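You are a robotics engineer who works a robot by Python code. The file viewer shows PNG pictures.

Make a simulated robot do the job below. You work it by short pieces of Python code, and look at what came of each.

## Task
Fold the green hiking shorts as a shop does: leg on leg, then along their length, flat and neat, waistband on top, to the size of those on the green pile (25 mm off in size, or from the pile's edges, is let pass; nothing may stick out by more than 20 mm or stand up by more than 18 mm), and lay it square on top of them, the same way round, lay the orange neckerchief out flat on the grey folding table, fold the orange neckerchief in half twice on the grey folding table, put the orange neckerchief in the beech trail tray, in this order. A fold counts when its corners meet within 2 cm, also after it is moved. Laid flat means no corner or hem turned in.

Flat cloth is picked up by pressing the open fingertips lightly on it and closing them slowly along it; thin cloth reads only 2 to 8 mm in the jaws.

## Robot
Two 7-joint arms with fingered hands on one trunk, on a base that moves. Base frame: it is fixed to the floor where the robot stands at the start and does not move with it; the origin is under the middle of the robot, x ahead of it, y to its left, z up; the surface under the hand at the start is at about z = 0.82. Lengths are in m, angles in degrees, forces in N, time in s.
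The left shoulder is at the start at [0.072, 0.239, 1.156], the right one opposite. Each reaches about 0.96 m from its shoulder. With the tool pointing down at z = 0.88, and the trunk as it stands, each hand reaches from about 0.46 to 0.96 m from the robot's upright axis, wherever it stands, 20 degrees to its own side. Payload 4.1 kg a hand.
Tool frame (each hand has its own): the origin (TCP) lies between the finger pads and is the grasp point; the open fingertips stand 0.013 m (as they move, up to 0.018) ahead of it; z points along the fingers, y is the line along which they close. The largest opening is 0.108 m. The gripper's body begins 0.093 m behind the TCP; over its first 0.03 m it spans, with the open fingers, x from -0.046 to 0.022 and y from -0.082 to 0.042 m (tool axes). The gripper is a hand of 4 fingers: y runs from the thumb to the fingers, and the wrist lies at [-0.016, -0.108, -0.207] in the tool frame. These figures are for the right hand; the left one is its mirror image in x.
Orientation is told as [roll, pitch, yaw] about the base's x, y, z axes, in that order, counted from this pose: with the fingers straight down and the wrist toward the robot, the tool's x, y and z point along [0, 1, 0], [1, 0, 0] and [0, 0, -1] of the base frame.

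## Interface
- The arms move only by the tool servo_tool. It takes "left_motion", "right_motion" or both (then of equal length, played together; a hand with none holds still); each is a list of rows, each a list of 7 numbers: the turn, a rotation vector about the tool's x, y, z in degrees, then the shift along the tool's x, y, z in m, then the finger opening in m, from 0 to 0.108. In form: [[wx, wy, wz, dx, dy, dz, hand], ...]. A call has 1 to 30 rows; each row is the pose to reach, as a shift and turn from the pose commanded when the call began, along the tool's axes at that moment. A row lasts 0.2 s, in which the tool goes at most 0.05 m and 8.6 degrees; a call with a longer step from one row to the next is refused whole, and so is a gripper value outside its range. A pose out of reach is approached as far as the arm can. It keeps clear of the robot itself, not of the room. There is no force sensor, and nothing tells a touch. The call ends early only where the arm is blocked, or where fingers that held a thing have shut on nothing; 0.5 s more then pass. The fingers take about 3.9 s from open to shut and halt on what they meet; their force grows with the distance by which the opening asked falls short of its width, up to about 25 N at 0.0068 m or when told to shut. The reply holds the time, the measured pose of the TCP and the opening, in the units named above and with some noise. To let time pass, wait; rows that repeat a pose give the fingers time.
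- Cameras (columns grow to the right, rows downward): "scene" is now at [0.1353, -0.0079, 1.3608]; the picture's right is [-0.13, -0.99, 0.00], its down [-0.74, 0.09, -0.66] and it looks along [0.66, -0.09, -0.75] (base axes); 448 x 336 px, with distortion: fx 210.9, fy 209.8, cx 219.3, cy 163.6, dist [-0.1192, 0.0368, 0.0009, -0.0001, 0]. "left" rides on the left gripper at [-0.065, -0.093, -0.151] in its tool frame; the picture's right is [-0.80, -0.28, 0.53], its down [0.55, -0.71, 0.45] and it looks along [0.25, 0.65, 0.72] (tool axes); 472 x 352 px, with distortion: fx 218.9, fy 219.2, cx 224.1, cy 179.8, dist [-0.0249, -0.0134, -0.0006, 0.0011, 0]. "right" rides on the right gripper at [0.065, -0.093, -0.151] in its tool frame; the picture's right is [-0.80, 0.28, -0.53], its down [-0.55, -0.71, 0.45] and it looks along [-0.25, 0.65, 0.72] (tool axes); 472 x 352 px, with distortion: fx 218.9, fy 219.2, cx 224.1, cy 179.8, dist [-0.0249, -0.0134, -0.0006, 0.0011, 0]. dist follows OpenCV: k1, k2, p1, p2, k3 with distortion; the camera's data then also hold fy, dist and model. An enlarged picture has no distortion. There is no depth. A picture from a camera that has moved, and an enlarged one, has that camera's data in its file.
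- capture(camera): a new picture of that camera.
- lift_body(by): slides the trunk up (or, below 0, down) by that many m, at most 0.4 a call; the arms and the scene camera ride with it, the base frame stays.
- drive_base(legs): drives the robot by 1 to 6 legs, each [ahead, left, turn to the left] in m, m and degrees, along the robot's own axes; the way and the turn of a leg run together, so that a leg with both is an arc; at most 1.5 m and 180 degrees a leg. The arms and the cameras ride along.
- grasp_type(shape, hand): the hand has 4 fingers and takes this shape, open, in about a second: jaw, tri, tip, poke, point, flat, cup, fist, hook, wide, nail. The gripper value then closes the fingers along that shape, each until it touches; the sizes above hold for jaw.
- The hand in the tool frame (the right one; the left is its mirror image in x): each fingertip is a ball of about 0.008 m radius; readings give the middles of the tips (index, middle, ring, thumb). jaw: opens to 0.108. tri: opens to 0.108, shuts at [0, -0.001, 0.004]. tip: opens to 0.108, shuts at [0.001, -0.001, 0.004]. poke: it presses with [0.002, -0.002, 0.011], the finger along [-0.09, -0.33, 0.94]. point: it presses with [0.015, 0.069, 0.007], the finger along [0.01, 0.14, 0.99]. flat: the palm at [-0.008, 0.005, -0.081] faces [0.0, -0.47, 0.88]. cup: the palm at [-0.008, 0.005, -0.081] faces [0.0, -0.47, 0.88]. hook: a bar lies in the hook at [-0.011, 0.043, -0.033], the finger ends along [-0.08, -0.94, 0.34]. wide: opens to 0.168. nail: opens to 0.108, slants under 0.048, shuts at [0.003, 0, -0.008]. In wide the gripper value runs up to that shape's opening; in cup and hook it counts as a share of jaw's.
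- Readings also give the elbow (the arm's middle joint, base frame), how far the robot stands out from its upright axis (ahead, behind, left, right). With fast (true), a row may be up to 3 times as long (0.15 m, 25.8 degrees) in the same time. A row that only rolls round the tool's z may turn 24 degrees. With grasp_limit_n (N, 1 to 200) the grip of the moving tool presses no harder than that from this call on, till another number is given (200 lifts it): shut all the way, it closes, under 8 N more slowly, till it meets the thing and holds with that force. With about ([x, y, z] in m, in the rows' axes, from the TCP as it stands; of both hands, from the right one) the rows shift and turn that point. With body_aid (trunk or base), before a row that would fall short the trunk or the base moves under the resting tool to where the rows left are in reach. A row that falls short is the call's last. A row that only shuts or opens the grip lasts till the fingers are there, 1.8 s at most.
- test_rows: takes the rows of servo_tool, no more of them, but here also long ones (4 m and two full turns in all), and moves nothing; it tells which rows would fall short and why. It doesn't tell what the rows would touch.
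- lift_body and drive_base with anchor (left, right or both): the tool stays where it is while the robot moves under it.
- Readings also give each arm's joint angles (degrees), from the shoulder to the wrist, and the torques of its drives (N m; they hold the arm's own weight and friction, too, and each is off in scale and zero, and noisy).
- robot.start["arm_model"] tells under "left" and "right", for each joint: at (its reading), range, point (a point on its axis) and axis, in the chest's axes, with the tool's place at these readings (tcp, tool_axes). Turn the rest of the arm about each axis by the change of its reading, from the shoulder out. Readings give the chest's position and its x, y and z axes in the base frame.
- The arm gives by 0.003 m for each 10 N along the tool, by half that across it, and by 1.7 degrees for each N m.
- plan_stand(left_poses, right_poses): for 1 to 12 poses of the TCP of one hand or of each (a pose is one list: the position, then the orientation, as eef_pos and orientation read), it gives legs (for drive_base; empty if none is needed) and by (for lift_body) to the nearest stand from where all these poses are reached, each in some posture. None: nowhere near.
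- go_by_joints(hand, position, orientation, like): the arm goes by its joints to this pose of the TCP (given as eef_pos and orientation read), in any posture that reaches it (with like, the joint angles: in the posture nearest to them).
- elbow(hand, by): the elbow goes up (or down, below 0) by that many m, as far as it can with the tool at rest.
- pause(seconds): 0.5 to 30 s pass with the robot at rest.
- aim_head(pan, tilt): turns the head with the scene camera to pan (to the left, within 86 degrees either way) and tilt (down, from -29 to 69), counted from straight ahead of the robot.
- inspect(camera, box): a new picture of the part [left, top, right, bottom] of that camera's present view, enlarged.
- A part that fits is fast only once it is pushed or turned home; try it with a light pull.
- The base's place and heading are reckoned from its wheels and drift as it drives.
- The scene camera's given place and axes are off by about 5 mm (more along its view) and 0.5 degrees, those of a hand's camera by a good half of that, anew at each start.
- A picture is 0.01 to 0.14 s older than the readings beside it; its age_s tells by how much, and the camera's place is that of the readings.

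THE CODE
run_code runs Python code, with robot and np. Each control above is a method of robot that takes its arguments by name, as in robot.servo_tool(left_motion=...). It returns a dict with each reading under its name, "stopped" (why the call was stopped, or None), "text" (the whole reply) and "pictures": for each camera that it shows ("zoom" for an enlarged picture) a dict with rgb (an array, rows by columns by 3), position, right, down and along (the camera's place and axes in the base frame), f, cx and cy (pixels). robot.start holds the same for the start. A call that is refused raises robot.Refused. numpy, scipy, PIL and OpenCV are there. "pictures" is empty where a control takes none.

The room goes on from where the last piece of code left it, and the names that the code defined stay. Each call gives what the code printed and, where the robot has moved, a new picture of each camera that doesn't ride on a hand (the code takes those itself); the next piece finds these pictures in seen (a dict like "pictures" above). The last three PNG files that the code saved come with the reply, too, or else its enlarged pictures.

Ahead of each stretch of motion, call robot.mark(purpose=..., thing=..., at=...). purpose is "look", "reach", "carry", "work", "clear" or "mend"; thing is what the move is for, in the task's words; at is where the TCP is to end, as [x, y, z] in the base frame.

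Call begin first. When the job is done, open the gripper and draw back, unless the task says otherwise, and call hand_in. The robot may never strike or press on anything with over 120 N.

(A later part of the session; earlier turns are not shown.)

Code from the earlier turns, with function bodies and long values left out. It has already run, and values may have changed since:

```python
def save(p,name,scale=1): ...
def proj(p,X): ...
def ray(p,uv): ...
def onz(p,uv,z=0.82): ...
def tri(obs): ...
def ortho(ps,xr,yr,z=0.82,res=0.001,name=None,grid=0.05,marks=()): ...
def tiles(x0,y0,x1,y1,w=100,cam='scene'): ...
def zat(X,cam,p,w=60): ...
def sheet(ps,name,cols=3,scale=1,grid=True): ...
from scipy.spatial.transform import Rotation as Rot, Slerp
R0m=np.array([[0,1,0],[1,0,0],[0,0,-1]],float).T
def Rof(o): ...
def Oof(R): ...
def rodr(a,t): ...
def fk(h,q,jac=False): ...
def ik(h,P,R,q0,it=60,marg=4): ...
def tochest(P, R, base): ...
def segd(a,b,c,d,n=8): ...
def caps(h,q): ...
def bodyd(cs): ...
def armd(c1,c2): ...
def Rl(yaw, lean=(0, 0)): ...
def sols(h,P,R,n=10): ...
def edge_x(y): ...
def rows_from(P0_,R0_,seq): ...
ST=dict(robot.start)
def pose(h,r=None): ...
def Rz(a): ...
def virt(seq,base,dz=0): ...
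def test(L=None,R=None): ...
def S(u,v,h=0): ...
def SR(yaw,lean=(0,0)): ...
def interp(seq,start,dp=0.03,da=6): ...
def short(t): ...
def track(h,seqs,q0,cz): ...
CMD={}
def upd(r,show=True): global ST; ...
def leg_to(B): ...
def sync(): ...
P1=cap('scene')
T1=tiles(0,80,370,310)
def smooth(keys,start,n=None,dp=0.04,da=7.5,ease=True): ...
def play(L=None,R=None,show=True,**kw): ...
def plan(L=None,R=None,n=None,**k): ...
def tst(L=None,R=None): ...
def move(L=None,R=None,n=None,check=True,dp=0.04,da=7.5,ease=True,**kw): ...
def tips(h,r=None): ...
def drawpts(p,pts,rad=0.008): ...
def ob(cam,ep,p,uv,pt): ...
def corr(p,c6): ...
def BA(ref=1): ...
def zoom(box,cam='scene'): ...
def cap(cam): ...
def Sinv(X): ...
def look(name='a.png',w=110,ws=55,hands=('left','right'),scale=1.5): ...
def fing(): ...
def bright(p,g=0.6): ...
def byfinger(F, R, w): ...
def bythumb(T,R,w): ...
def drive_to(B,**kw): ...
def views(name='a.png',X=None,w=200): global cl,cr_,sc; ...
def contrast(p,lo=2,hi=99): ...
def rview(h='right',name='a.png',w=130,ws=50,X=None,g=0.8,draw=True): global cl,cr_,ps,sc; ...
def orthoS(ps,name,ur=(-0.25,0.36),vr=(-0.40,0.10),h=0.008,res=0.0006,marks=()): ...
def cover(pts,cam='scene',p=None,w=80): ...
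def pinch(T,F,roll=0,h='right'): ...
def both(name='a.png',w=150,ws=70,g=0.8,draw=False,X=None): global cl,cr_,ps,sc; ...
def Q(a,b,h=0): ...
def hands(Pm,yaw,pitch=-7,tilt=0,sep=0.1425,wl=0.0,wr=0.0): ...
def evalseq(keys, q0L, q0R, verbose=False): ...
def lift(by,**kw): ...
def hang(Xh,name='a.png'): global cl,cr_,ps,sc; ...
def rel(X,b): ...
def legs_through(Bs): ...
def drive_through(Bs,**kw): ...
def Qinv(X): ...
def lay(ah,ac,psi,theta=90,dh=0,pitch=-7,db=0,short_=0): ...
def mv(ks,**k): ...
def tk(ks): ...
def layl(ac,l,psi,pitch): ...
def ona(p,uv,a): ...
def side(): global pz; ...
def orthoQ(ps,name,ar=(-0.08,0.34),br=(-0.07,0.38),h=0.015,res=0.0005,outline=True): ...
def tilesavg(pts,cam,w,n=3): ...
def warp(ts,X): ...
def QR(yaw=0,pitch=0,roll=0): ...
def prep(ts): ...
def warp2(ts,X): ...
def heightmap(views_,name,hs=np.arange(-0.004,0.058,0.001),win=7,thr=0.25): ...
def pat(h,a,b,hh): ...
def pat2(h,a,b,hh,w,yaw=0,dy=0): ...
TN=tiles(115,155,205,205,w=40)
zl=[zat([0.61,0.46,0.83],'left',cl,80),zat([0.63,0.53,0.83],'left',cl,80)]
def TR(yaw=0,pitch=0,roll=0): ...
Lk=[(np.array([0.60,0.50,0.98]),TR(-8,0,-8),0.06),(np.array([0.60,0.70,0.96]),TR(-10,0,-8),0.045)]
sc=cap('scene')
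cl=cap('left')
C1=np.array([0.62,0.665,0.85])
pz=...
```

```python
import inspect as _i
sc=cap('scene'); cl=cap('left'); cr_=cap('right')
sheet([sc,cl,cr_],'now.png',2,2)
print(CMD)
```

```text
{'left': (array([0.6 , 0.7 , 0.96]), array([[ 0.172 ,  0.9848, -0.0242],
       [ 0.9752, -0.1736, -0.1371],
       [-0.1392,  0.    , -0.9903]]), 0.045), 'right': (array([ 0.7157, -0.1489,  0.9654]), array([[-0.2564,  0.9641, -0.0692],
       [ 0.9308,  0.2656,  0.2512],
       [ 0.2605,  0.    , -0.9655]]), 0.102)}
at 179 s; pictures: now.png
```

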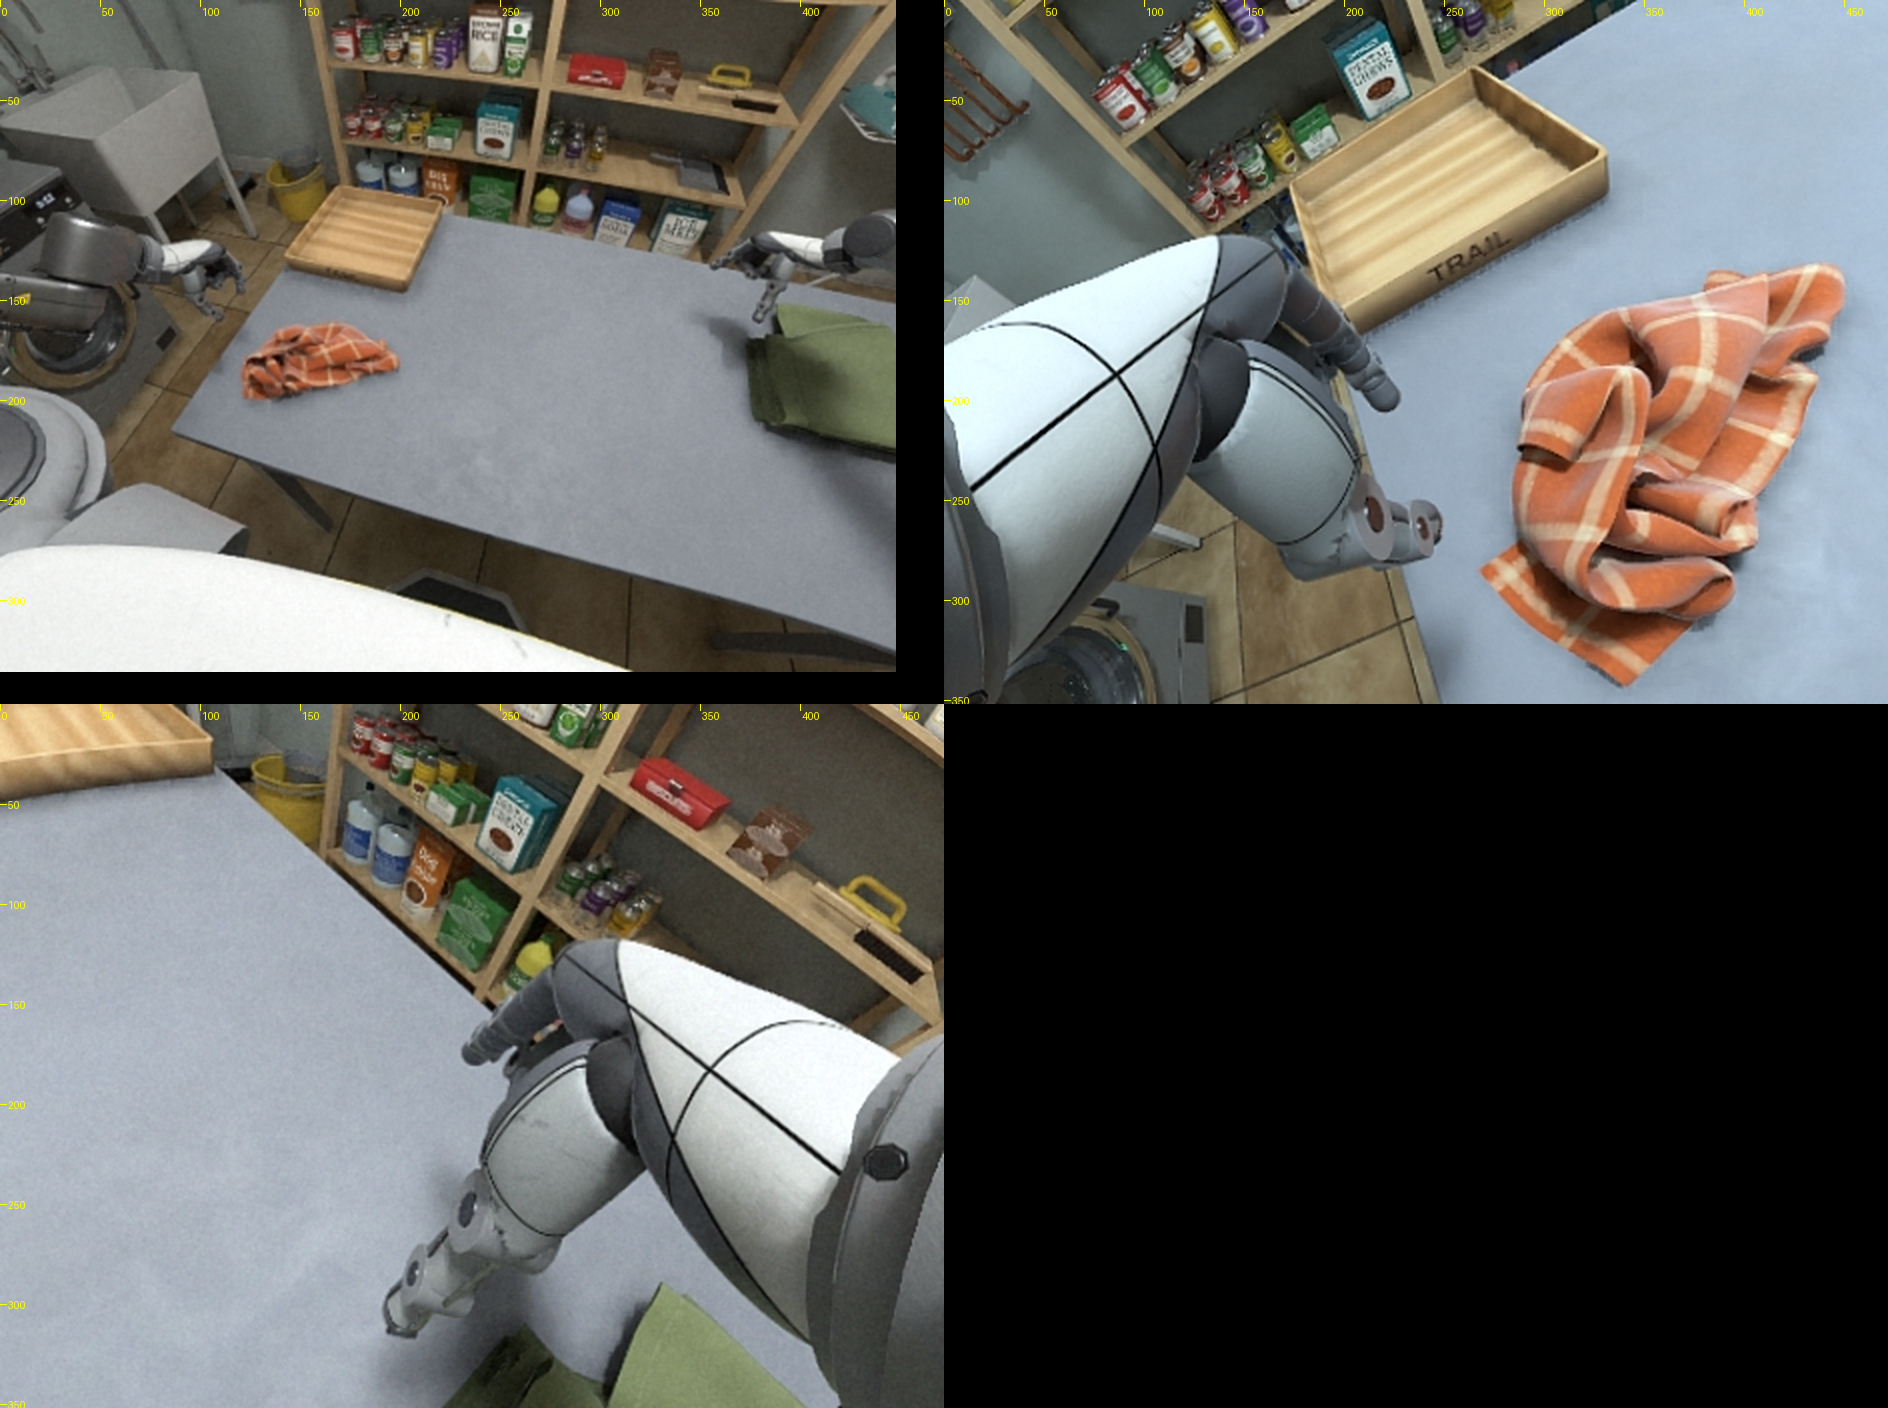

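```python
z1=zoom([255,120,465,352],'left')
save(z1,'a.png') if False else None
print(z1['rgb'].shape)
ps=tiles(255,120,465,352,w=80,cam='left')
o=ortho(ps,(0.44,0.72),(0.40,0.76),z=0.825,res=0.0003,name='b.png',grid=0.02)
sheet([z1],'a.png',1,3)
print(tips('left'))
print(ST.keys())
```

```text
(351, 472, 3)
[[0.6293 0.6944 0.9553]
 [0.599  0.717  1.0083]
 [0.5983 0.7361 1.0137]
 [0.57   0.7075 0.956 ]]
dict_keys(['stopped', 'text', 'clock', 'left_eef_pos', 'left_orientation', 'left_width', 'left_shape', 'left_fingertips', 'left_joint angles', 'left_joint torques', 'left_elbow', 'right_eef_pos', 'right_orientation', 'right_width', 'right_shape', 'right_fingertips', 'right_joint angles', 'right_joint torques', 'right_elbow', "left joints allow a turn about the tool's z of", 'trunk travel left (down, up)', 'robot x, y, heading', 'stands out', 'chest position', 'chest axes', 'head pan, tilt', 'pictures'])
at 179 s; pictures: b.png, a.png
```

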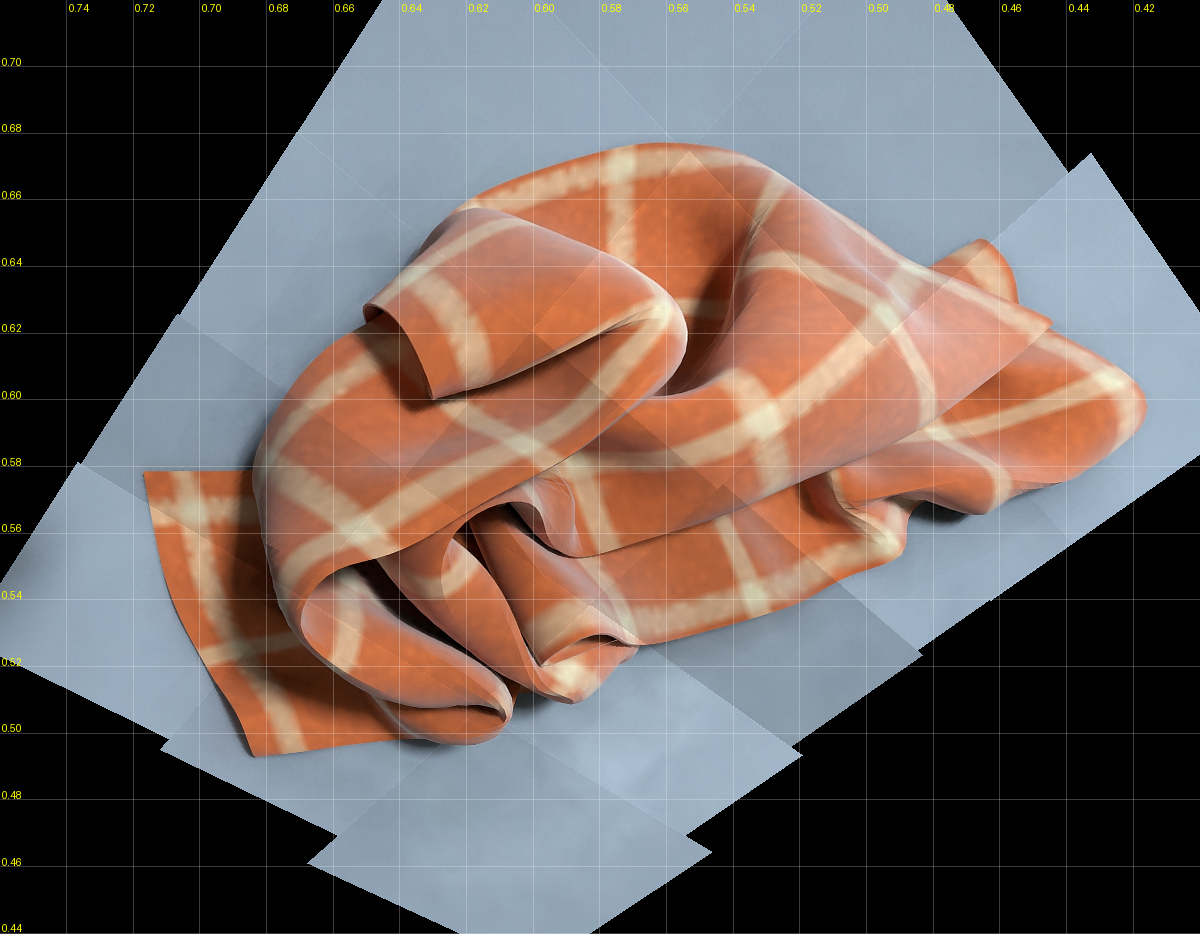

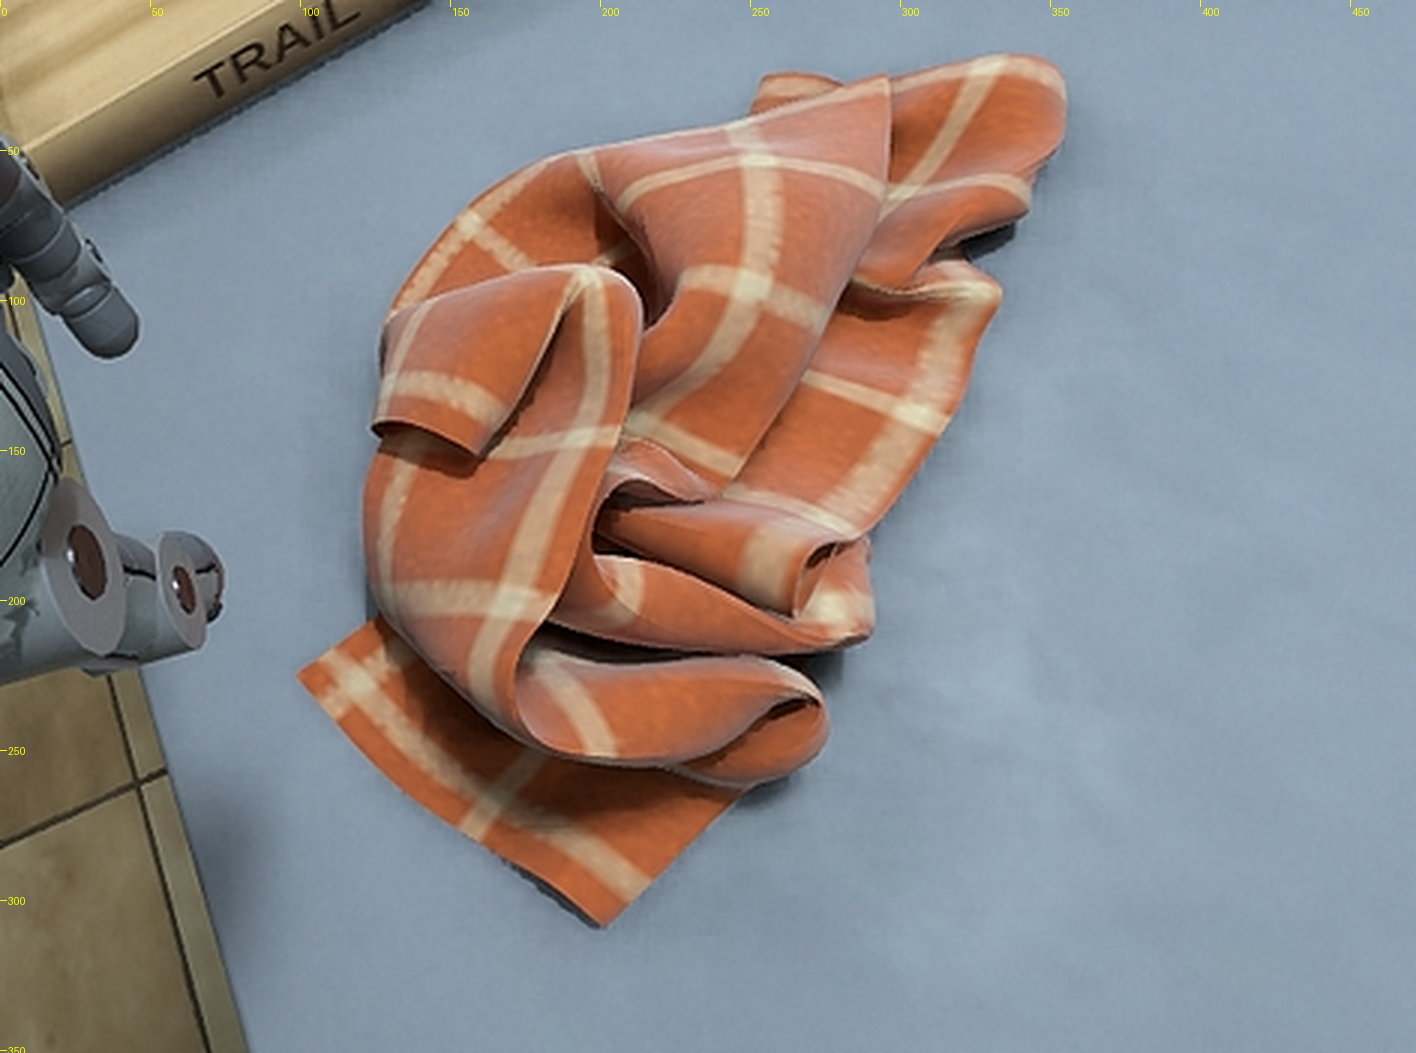

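```python
T0=np.array([0.537,0.692,0.8265]); F0=np.array([0.594,0.706,0.8275])
G=pinch(T0,F0,12,'left'); print(G[0],Oof(G[1]),G[2],G[1][:,2])
up=np.array([0,0,1.])
robot.mark(purpose='reach',thing='orange neckerchief',at=[float(v) for v in G[0]])
r=move(L=[(G[0]+up*0.06+np.array([0,0.008,0]),G[1],G[2]),(G[0]+up*0.016,G[1],G[2])])
print(tips('left'))
rview('left','a.png')
```

```text
[0.5655 0.6986 0.8301] [-12.      -0.9761  13.7995] 0.04520264048575664 [ 0.0658 -0.1979 -0.978 ]
t 181.2 stopped None base [0.0597, 0.3012, -11.3] chest [0.062, 0.3035, 1.2647]
  left [0.5667, 0.6995, 0.8462] [-12.1, -0.9, 13.8] w 0.0455 q [51.6, 98.5, -118.2, 117.6, -30.6, -33.0, 156.5]
  right [0.7157, -0.1478, 0.9659] [15.0, 0.0, 15.4] w 0.1049 q [64.4, 64.9, -71.5, 85.4, 99.8, -39.6, 4.9]
  err left [0.0012 0.0009 0.0001] [-0.1  0.1 -0. ]
["left joints allow a turn about the tool's z of: [10.0, -80.0]"]
[[0.5959 0.7057 0.8426]
 [0.5575 0.7175 0.8938]
 [0.549  0.735  0.8977]
 [0.5364 0.6937 0.8422]]
at 181 s; pictures: scene, a.png
```

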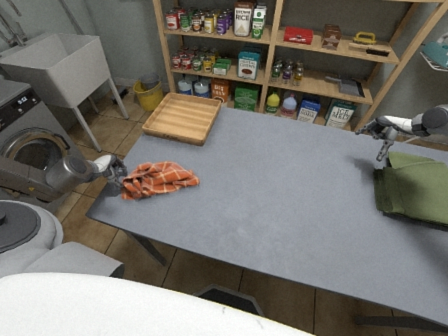

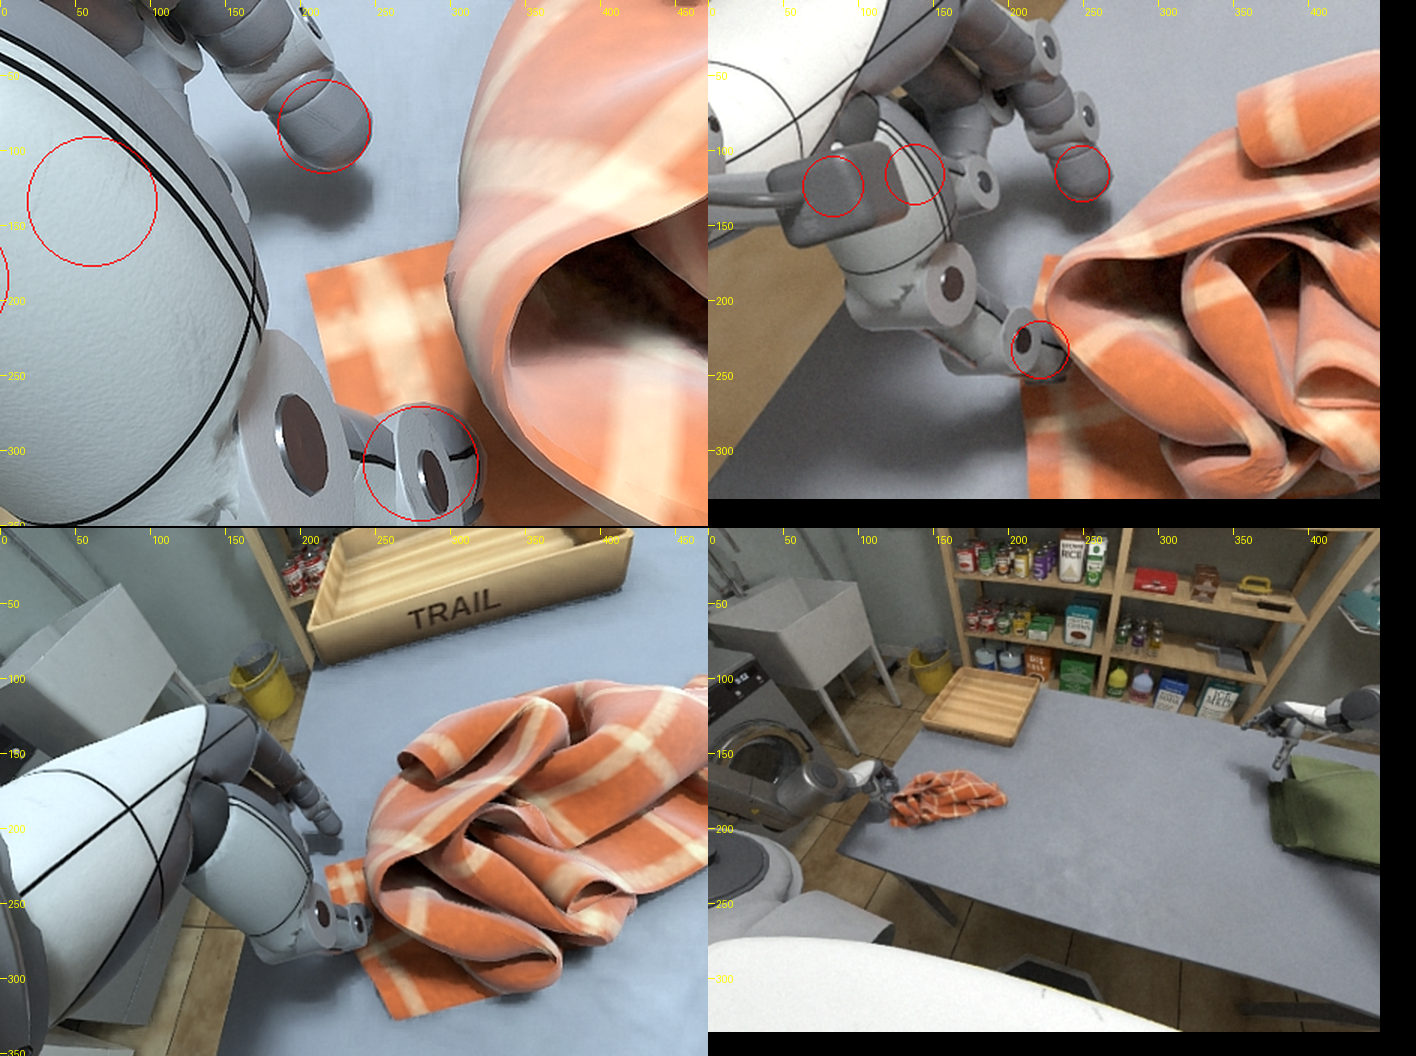

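```python
cl=cap('left')
ps=tiles(195,200,300,340,w=60,cam='left')
o=ortho(ps,(0.47,0.62),(0.62,0.74),z=0.821,res=0.00015,name='b.png',grid=0.01,marks=[T0[:2].tolist()+[0.821],F0[:2].tolist()+[0.821]])
zz=[zat(np.array([0.493,0.684,0.822]),'left',cl,w=50), zat(np.array([0.579,0.71,0.822]),'left',cl,w=40), zat(np.array([0.615,0.64,0.86]),'left',cl,w=70),zat(np.array([0.51,0.65,0.822]),'left',cl,w=70)]
sheet(zz,'a.png',2,1.5)
print(robot.start['arm_model']['left'])
```

```text
{'at': [5.3, 91.63, 22.83, 129.65, 84.43, -82.66, 42.1], 'range': [[-66.0, 170.0], [-23.0, 147.0], [-147.0, 147.0], [2.0, 144.0], [-164.0, 164.0], [-115.0, 115.0], [-172.0, 172.0]], 'point': [[0.0657, 0.1635, 0.0009], [0.0677, 0.237, 0.0011], [0.0705, 0.3518, 0.0047], [0.1049, 0.6185, 0.028], [0.1933, 0.5717, 0.0744], [0.3769, 0.4705, 0.1779], [0.4102, 0.4706, 0.1342]], 'axis': [[0.0011, -0.9548, -0.2973], [0.9954, -0.0275, 0.0919], [-0.0247, -0.9992, -0.0315], [0.4717, 0.0161, -0.8816], [-0.6629, 0.6657, -0.3425], [-0.5329, -0.7409, -0.4087], [-0.6062, -0.0026, 0.7953]], 'slides': [False, False, False, False, False, False, False], 'tcp': [0.4862, 0.455, -0.0285], 'tool_axes': [[-0.0003, 1.0, 0.003], [1.0, 0.0003, 0.0056], [0.0056, 0.003, -1.0]]}
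at 181 s; pictures: b.png, a.png
```

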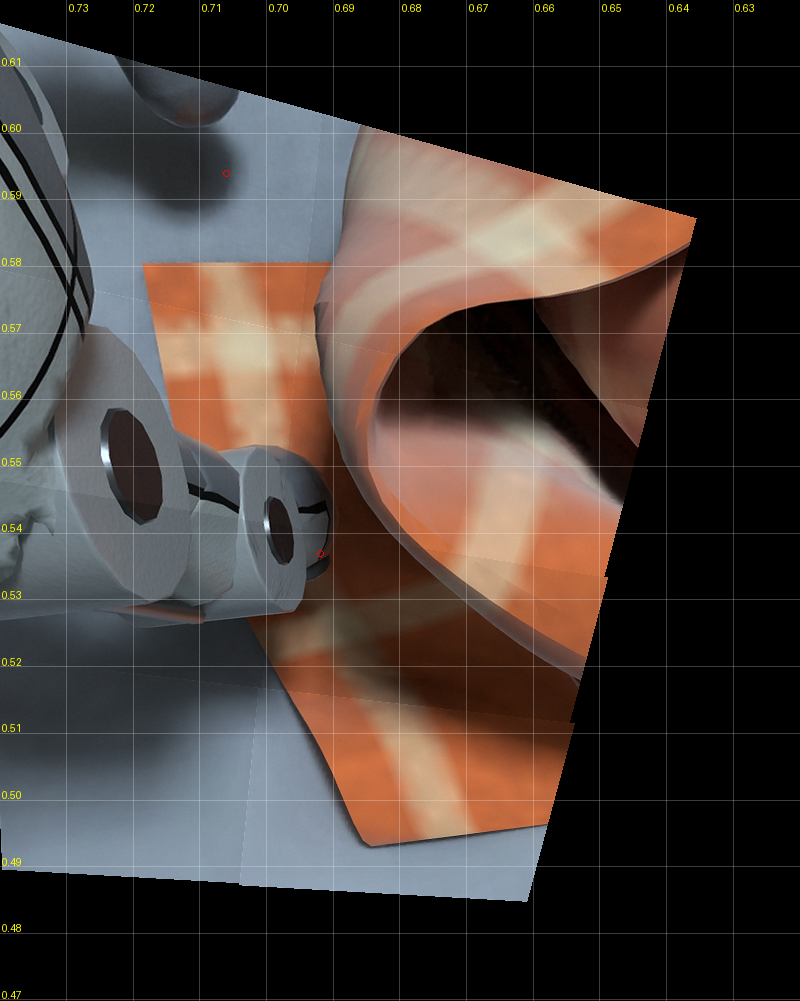

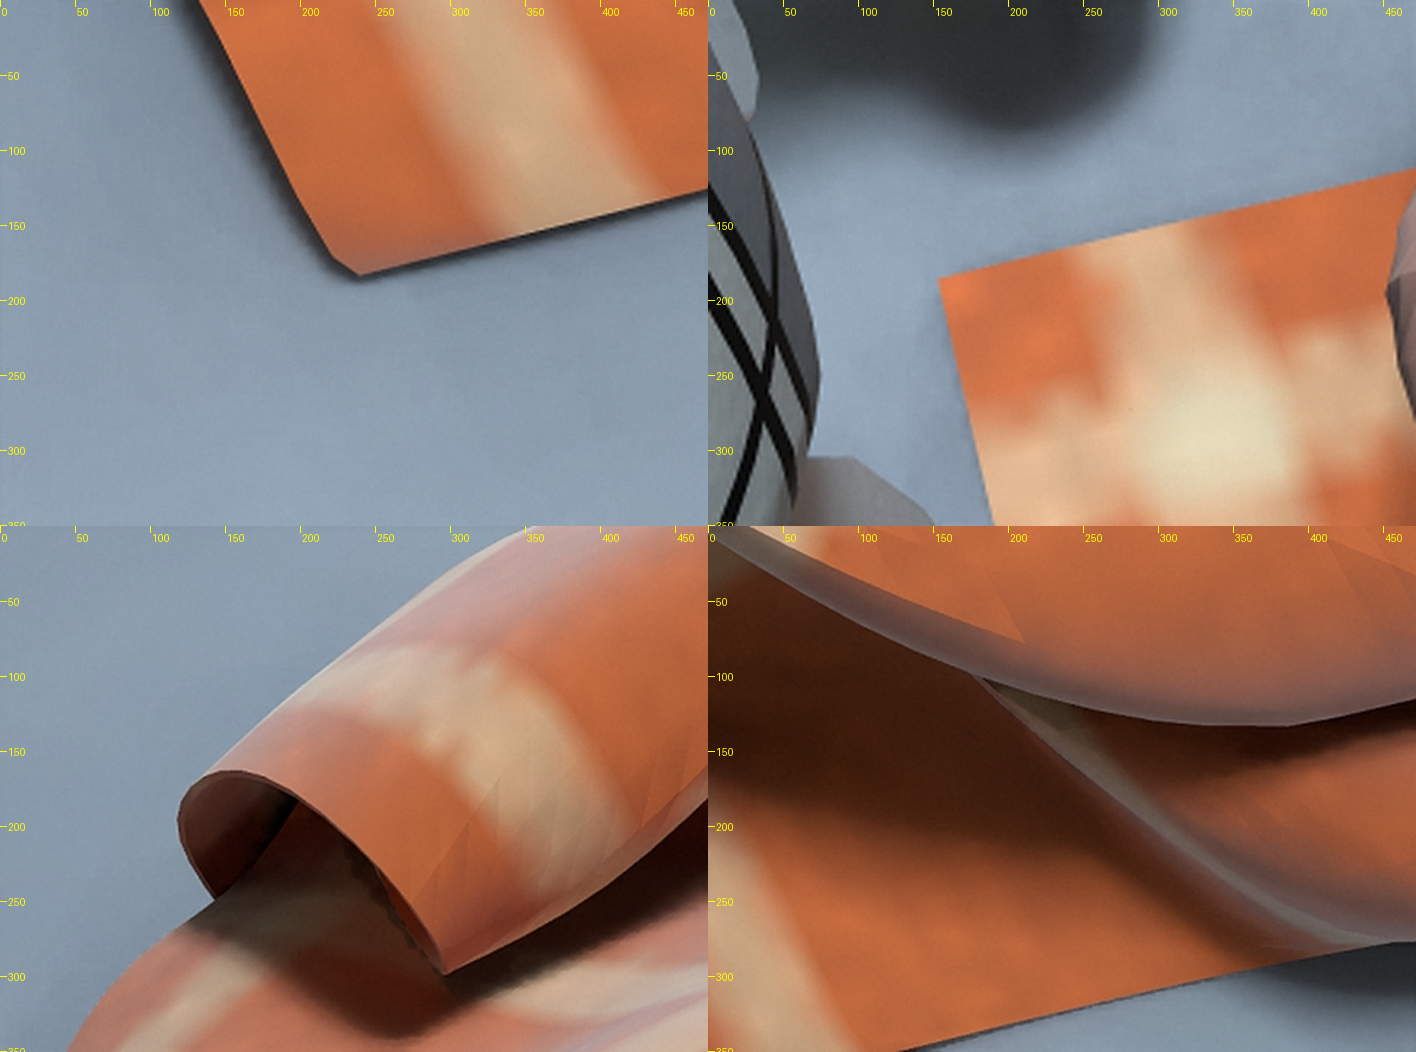

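```python
def closerows(T,F,roll,h,inner='thumb',step=0.005,wend=0.0):
    T=np.array(T,float); F=np.array(F,float); G=pinch(T,F,roll,h); R=G[1]; w0=G[2]; y=R[:,1]
    ws=list(np.arange(w0-step,wend+0.001,-step))+[wend]
    s=-1 if inner=='thumb' else (1 if inner=='index' else 0)
    yh=np.array([y[0],y[1],0]); 
    return [(G[0]+s*yh*(w0-w)/2,R,float(max(w,0))) for w in ws]
T0=np.array([0.5365,0.692,0.8262]); F0=np.array([0.5935,0.706,0.8282])
G=pinch(T0,F0,12,'left')
rows=smooth([G],CMD['left'],n=3)
cr0=closerows(T0,F0,12,'left')
r=play(L=rows+[G]+cr0+[cr0[-1]],grasp_limit_n=15)
print(tips('left'))
rview('left','a.png',w=90,ws=35,draw=False)
```

```text
t 184.5 stopped None base [0.0597, 0.3012, -11.3] chest [0.0615, 0.3031, 1.2648]
  left [0.5442, 0.694, 0.8319] [-12.2, -2.0, 13.8] w 0.0096 q [47.0, 97.2, -117.4, 118.4, -35.6, -37.5, 159.8]
  right [0.7155, -0.1481, 0.966] [15.0, 0.0, 15.4] w 0.1049 q [64.4, 64.9, -71.5, 85.4, 99.8, -39.6, 4.9]
  err left [0.0012 0.0008 0.0016] [-0.2 -0.1 -0. ]
["left joints allow a turn about the tool's z of: [20.0, -100.0]"]
[[0.5521 0.6923 0.83  ]
 [0.5339 0.7148 0.8929]
 [0.5277 0.7328 0.8947]
 [0.5367 0.6912 0.831 ]]
at 185 s; pictures: scene, a.png
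```

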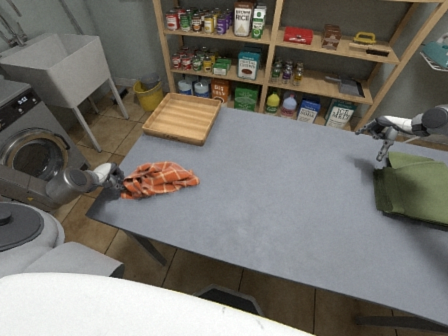

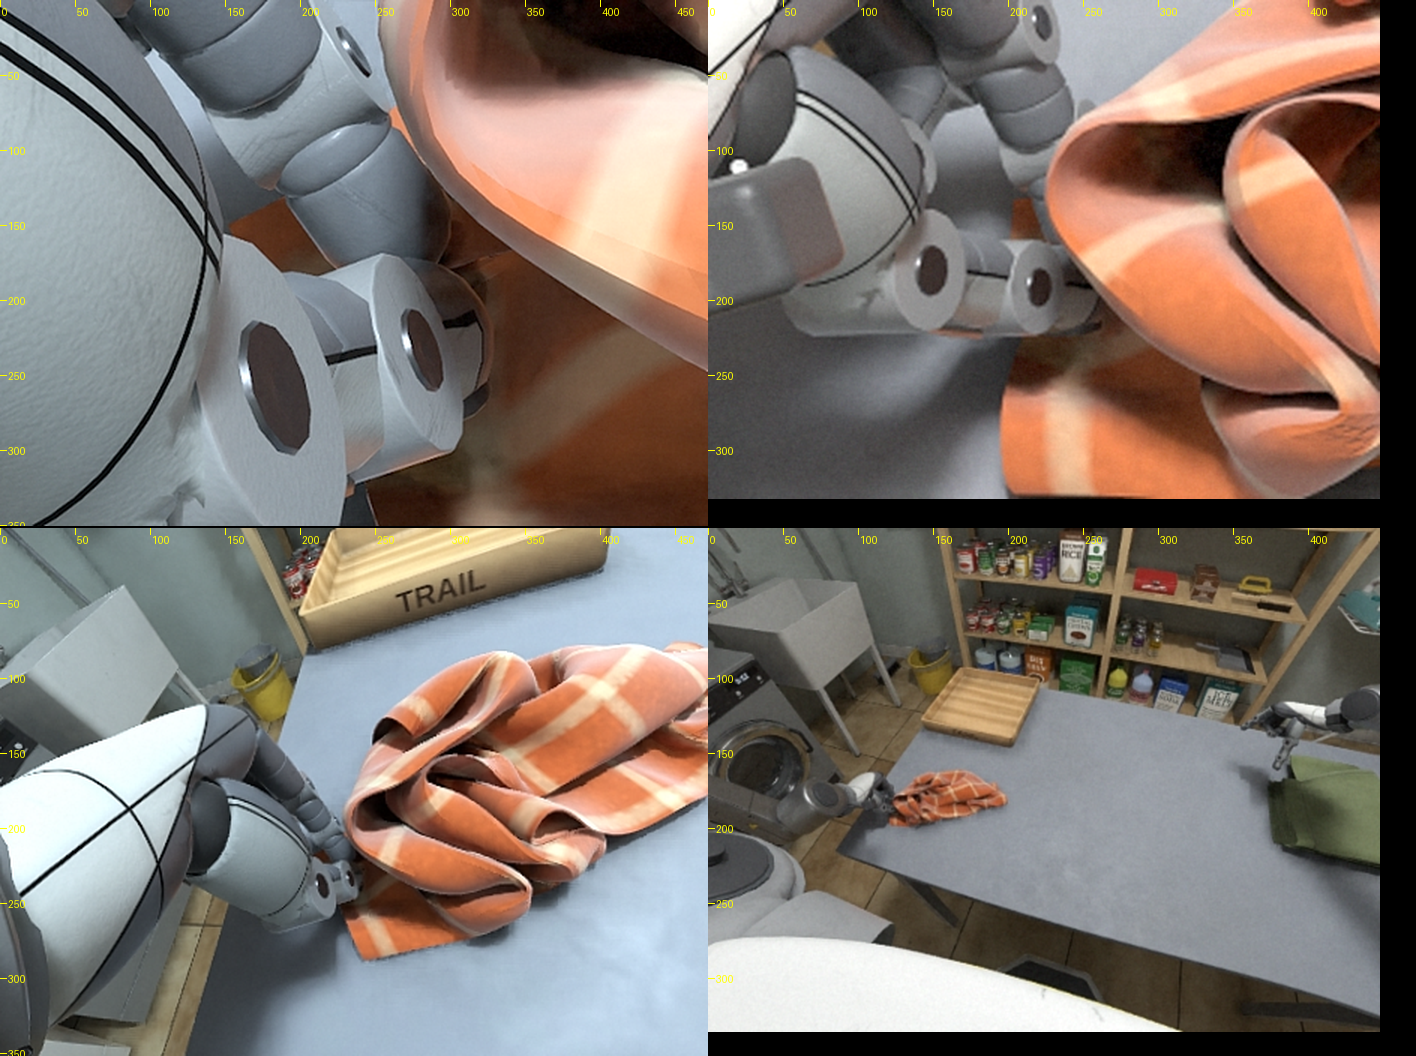

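```python
cl=cap('left'); sc=cap('scene')
X=np.array([0.553,0.693,0.826])
zz=[zat(X,'left',cl,w=45),zat(X,'scene',sc,w=20)]
zz[0]['rgb']=bright(zz[0],0.6)['rgb'] if isinstance(bright(zz[0],0.6),dict) else bright(zz[0],0.6)
sheet(zz,'a.png',2,2)
ps=tiles(195,170,280,280,w=50,cam='left')
o=ortho(ps,(0.49,0.61),(0.64,0.74),z=0.821,res=0.00015,name='b.png',grid=0.01)
print(cl.keys())
```

```text
dict_keys(['position', 'right', 'down', 'along', 'f', 'cx', 'cy', 'fy', 'dist', 'model', 'age_s', 'rgb', 'raw'])
at 185 s; pictures: a.png, b.png
```

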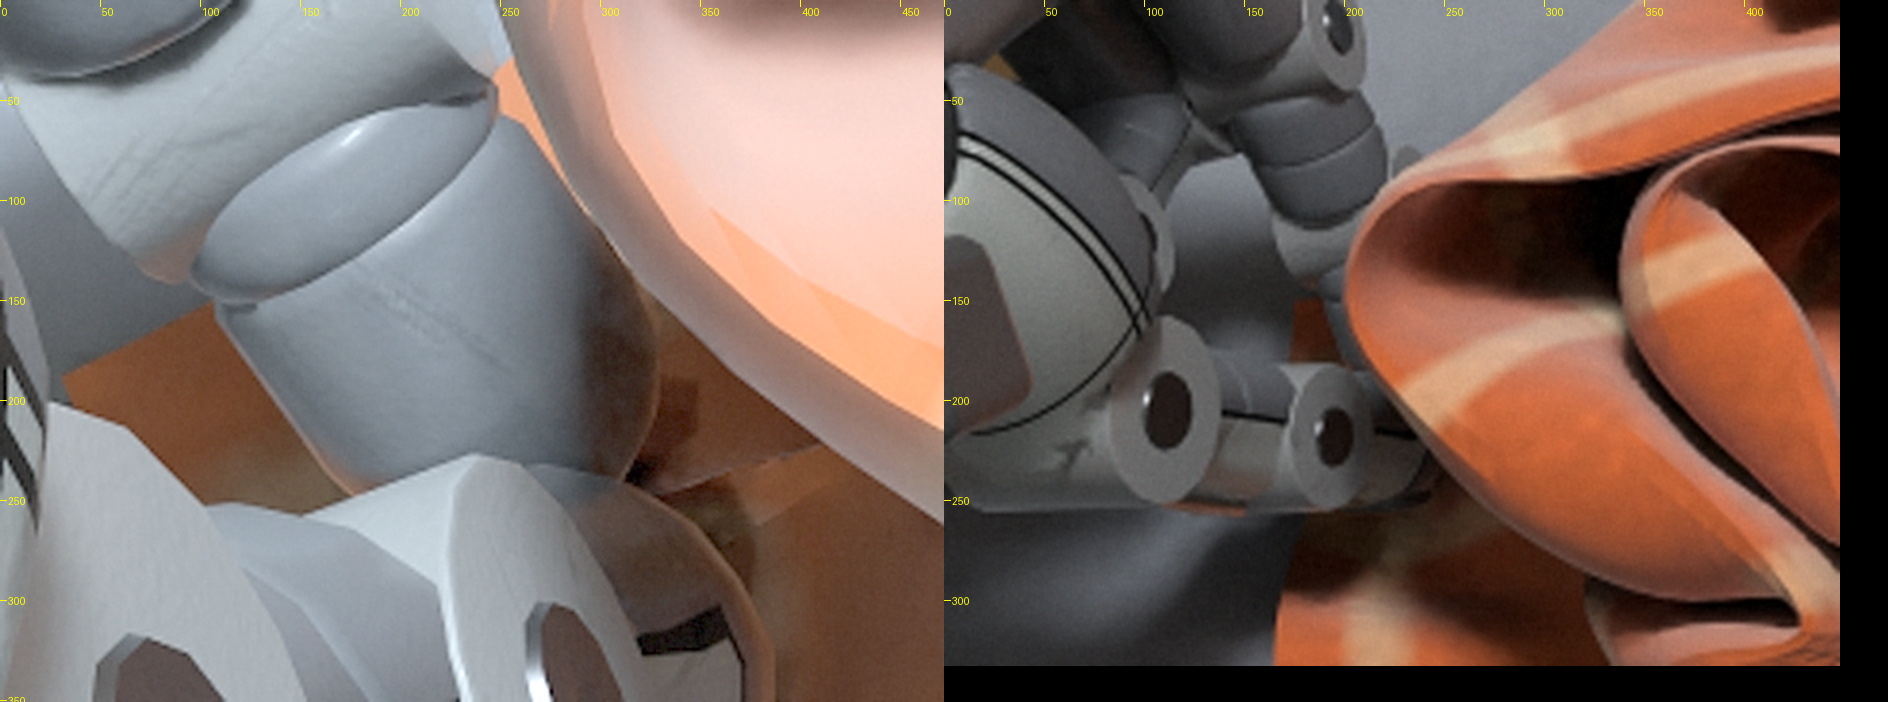

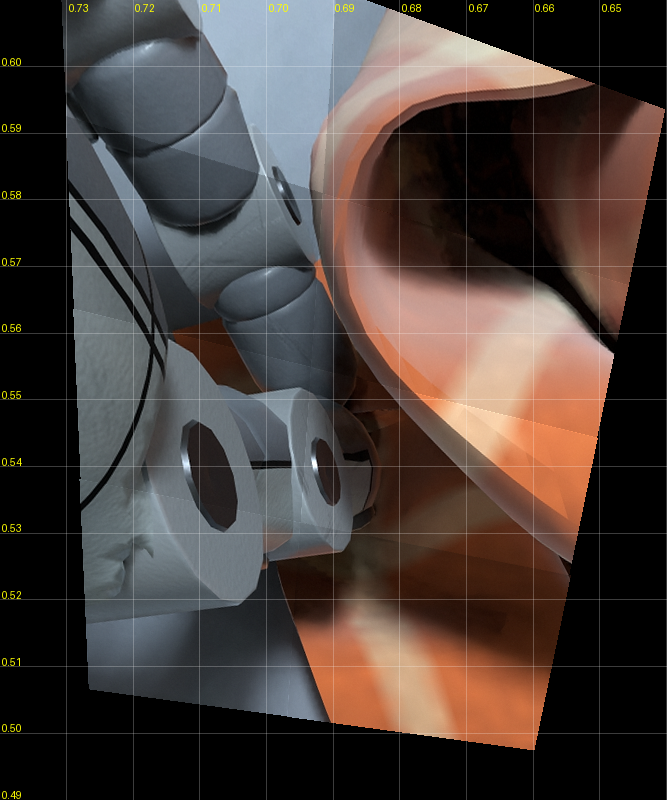

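```python
P,R,w=CMD['left']
robot.mark(purpose='carry',thing='orange neckerchief',at=[0.62,0.38,1.40])
r=play(L=[(P,R,0.0),(P+up*0.004,R,0.0),(P+up*0.014+np.array([0,0.003,0]),R,0.0),(P+up*0.03+np.array([0,0.008,0]),R,0.0),(P+up*0.045+np.array([0,0.01,0]),R,0.0)])
print(tips('left'))
rview('left','a.png',w=90,ws=35,draw=False)
```

```text
t 186.8 stopped None base [0.0597, 0.3012, -11.3] chest [0.0617, 0.3035, 1.2647]
  left [0.5429, 0.7036, 0.8743] [-12.2, -1.8, 13.8] w 0.0073 q [48.9, 104.2, -116.0, 122.9, -32.6, -33.4, 155.3]
  right [0.7157, -0.1478, 0.966] [15.0, 0.0, 15.4] w 0.1049 q [64.4, 64.9, -71.5, 85.4, 99.8, -39.6, 4.9]
  err left [-0.0001  0.0004 -0.001 ] [-0.2  0.1 -0. ]
["left joints allow a turn about the tool's z of: [10.0, -80.0]"]
[[0.5502 0.7028 0.8713]
 [0.5328 0.7244 0.9353]
 [0.5266 0.7425 0.9371]
 [0.537  0.701  0.8725]]
at 187 s; pictures: scene, a.png
```

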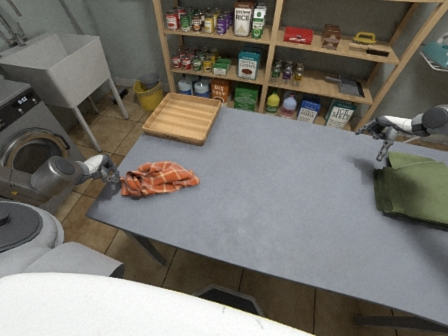

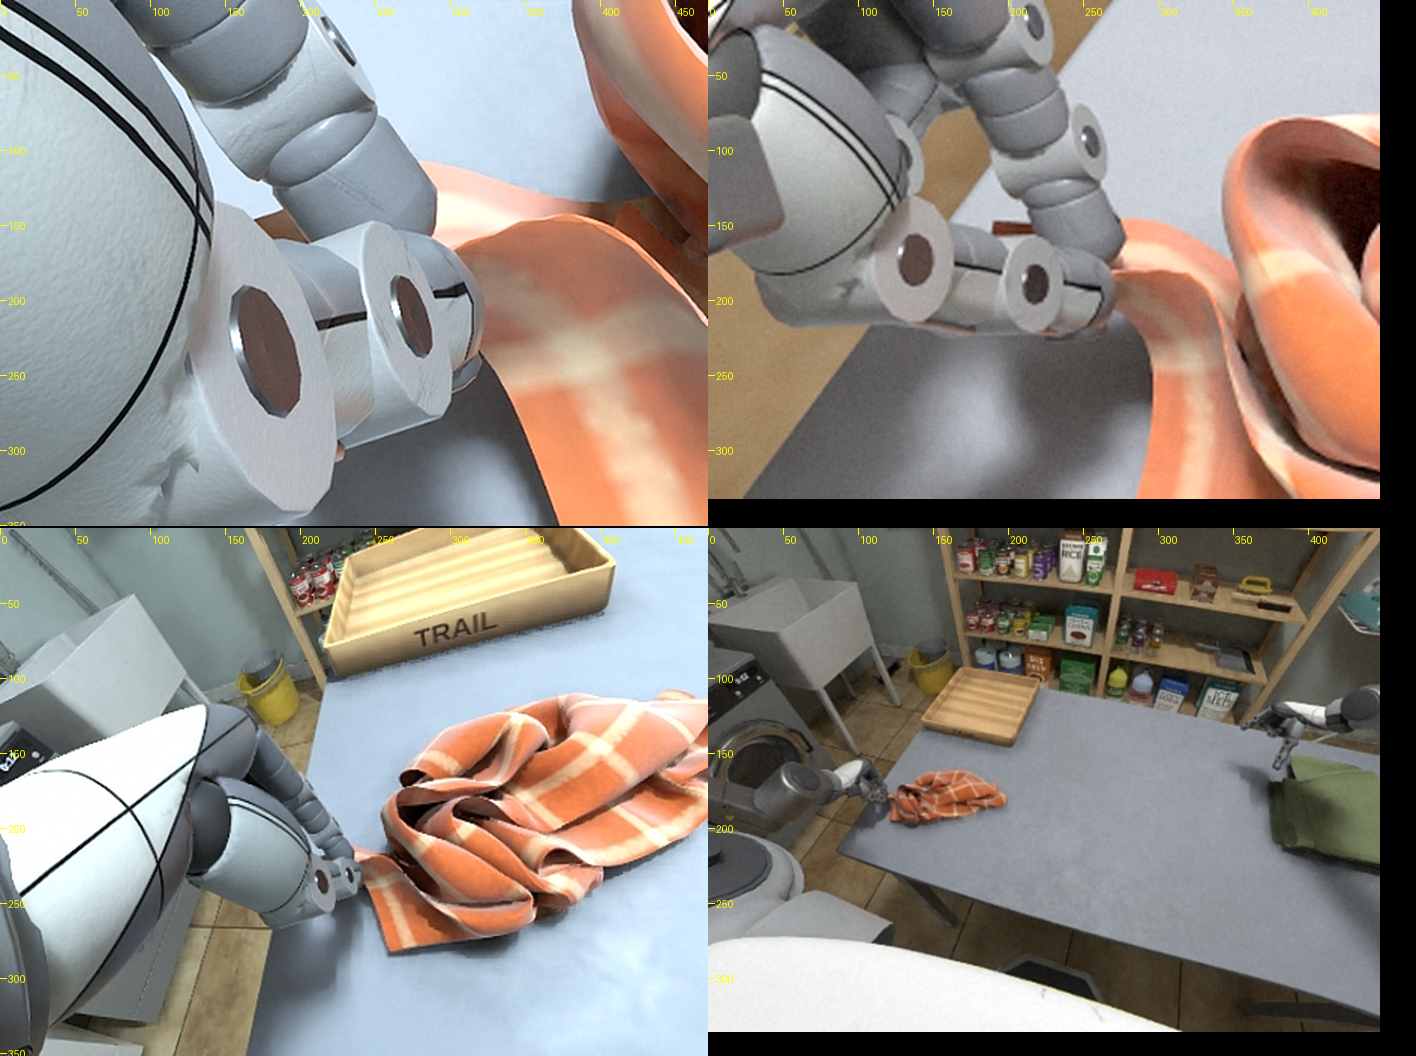

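```python
HD=-11.3; BC=np.array([0.0597,0.3012,0])
def B(u,v,z): return BC+Rz(HD)@np.array([u,v,z])
def Binv(X): return Rz(-HD)@(np.array(X)-BC)
print(Binv(CMD['left'][0]),Binv(CMD['right'][0]))
keysL=[(np.array([0.555,0.675,0.97]),TR(6,3,-12),0.0),(np.array([0.585,0.58,1.13]),TR(-8,18,-12),0.0),(B(0.56,0.18,1.30),TR(-20,35,-12),0.0),(B(0.58,0.13,1.42),TR(-25,45,-12),0.0)]
rows=smooth(keysL,CMD['left'],dp=0.03); print(len(rows))
print(tst(L=rows))
for k in keysL:
    try:
        print(k[0], sols('left',k[0],k[1])[:3])
    except Exception as e: print('err',e); break
```

```text
[0.3952 0.489  0.8753] [ 0.7315 -0.3128  0.9654]
27
every row is in reach
[0.555 0.675 0.97 ] []
[0.585 0.58  1.13 ] []
[0.6441 0.368  1.3   ] []
[0.6539 0.315  1.42  ] []
at 187 s; pictures: scene
```

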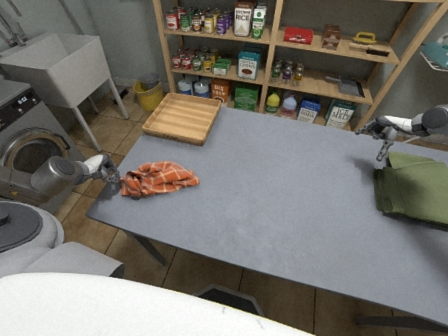

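```python
keysR=[(B(0.56,-0.17,1.03),TR(HD+22,5,35),0.06)]
rowsR=smooth(keysR,CMD['right'],n=len(rows))
print(tst(L=rows,R=rowsR))
r=play(L=rows,R=rowsR)
print(tips('left'))
sc=cap('scene'); cl=cap('left'); cr_=cap('right')
sheet([sc,cl,cr_],'now.png',2,2)
```

```text
every row is in reach
STOPPED stopped in row 5 (left hand): the held thing left the tool; the commanded pose is now the measured one
clock: 188.3
left_eef_pos: [0.5514, 0.6828, 0.9501]
left_orientation: [-12.0, -2.8, 7.8]
left_width: 0.0
left_shape: tip
left_fingertips: [[-0.0027, 0.0045, 0.0037], [0.0105, -0.0042, -0.0554], [0.0275, -0.007, -0.0634], [-0.0008, -0.0073, 0.003]]
left_joint angles: [53.3, 113.2, -111.0, 131.4, -20.6, -27.0, 137.9]
left_joint torques: [7.24, 12.39, 6.47, 1.51, -0.26, -0.41, 0.01]
left_elbow: [0.248, 0.881, 1.384]
right_eef_pos: [0.6994, -0.1281, 0.9732]
right_orientation: [17.1, -0.7, 14.9]
right_width: 0.0997
right_shape: tip
right_fingertips: [[0.0001, 0.0538, 0.0054], [-0.0089, -0.004, -0.0505], [-0.0266, -0.0081, -0.0598], [-0.0066, -0.0556, 0.0033]]
right_joint angles: [63.7, 67.3, -71.7, 91.5, 97.9, -37.3, 10.3]
right_joint torques: [17.25, 13.36, 10.24, -1.74, -0.97, 0.96, 0.19]
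right_elbow: [0.28, -0.283, 1.253]
left joints allow a turn about the tool's z of: [10.0, -80.0]
right joints allow a turn about the tool's z of: [160.0, -70.0]
trunk travel left (down, up): [-0.772, 0.168]
robot x, y, heading: [0.0597, 0.3012, -11.3]
stands out: [0.78, 0.29, 0.68, 0.6]
chest position: [0.0609, 0.3032, 1.2647]
chest axes: [[0.9802, -0.1982, -0.0027], [0.1982, 0.9802, -0.0002], [0.0027, -0.0003, 1.0]]
head pan, tilt: [18.0, 51.9]
stopped in row 5 (left hand): the held thing left the tool; the commanded pose is now the measured one
t 188.3 stopped stopped in row 5 (left hand): the held thing left the tool; the commanded pose is now the measured one base [0.0597, 0.3012, -11.3] chest [0.0609, 0.3032, 1.2647]
  left [0.5514, 0.6828, 0.9501] [-12.0, -2.8, 7.8] w 0.0 q [53.3, 113.2, -111.0, 131.4, -20.6, -27.0, 137.9]
  right [0.6994, -0.1281, 0.9732] [17.1, -0.7, 14.9] w 0.0997 q [63.7, 67.3, -71.7, 91.5, 97.9, -37.3, 10.3]
  err left [0. 0. 0.] [0. 0. 0.]
  err right [0. 0. 0.] [0. 0. 0.]
["left joints allow a turn about the tool's z of: [10.0, -80.0]", "right joints allow a turn about the tool's z of: [160.0, -70.0]", 'stopped in row 5 (left hand): the held thing left the tool; the commanded pose is now the measured one']
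[[0.5565 0.6801 0.9473]
 [0.5418 0.7035 1.0018]
 [0.5363 0.7212 1.006 ]
 [0.5445 0.6804 0.947 ]]
at 188 s; pictures: scene, now.png
```

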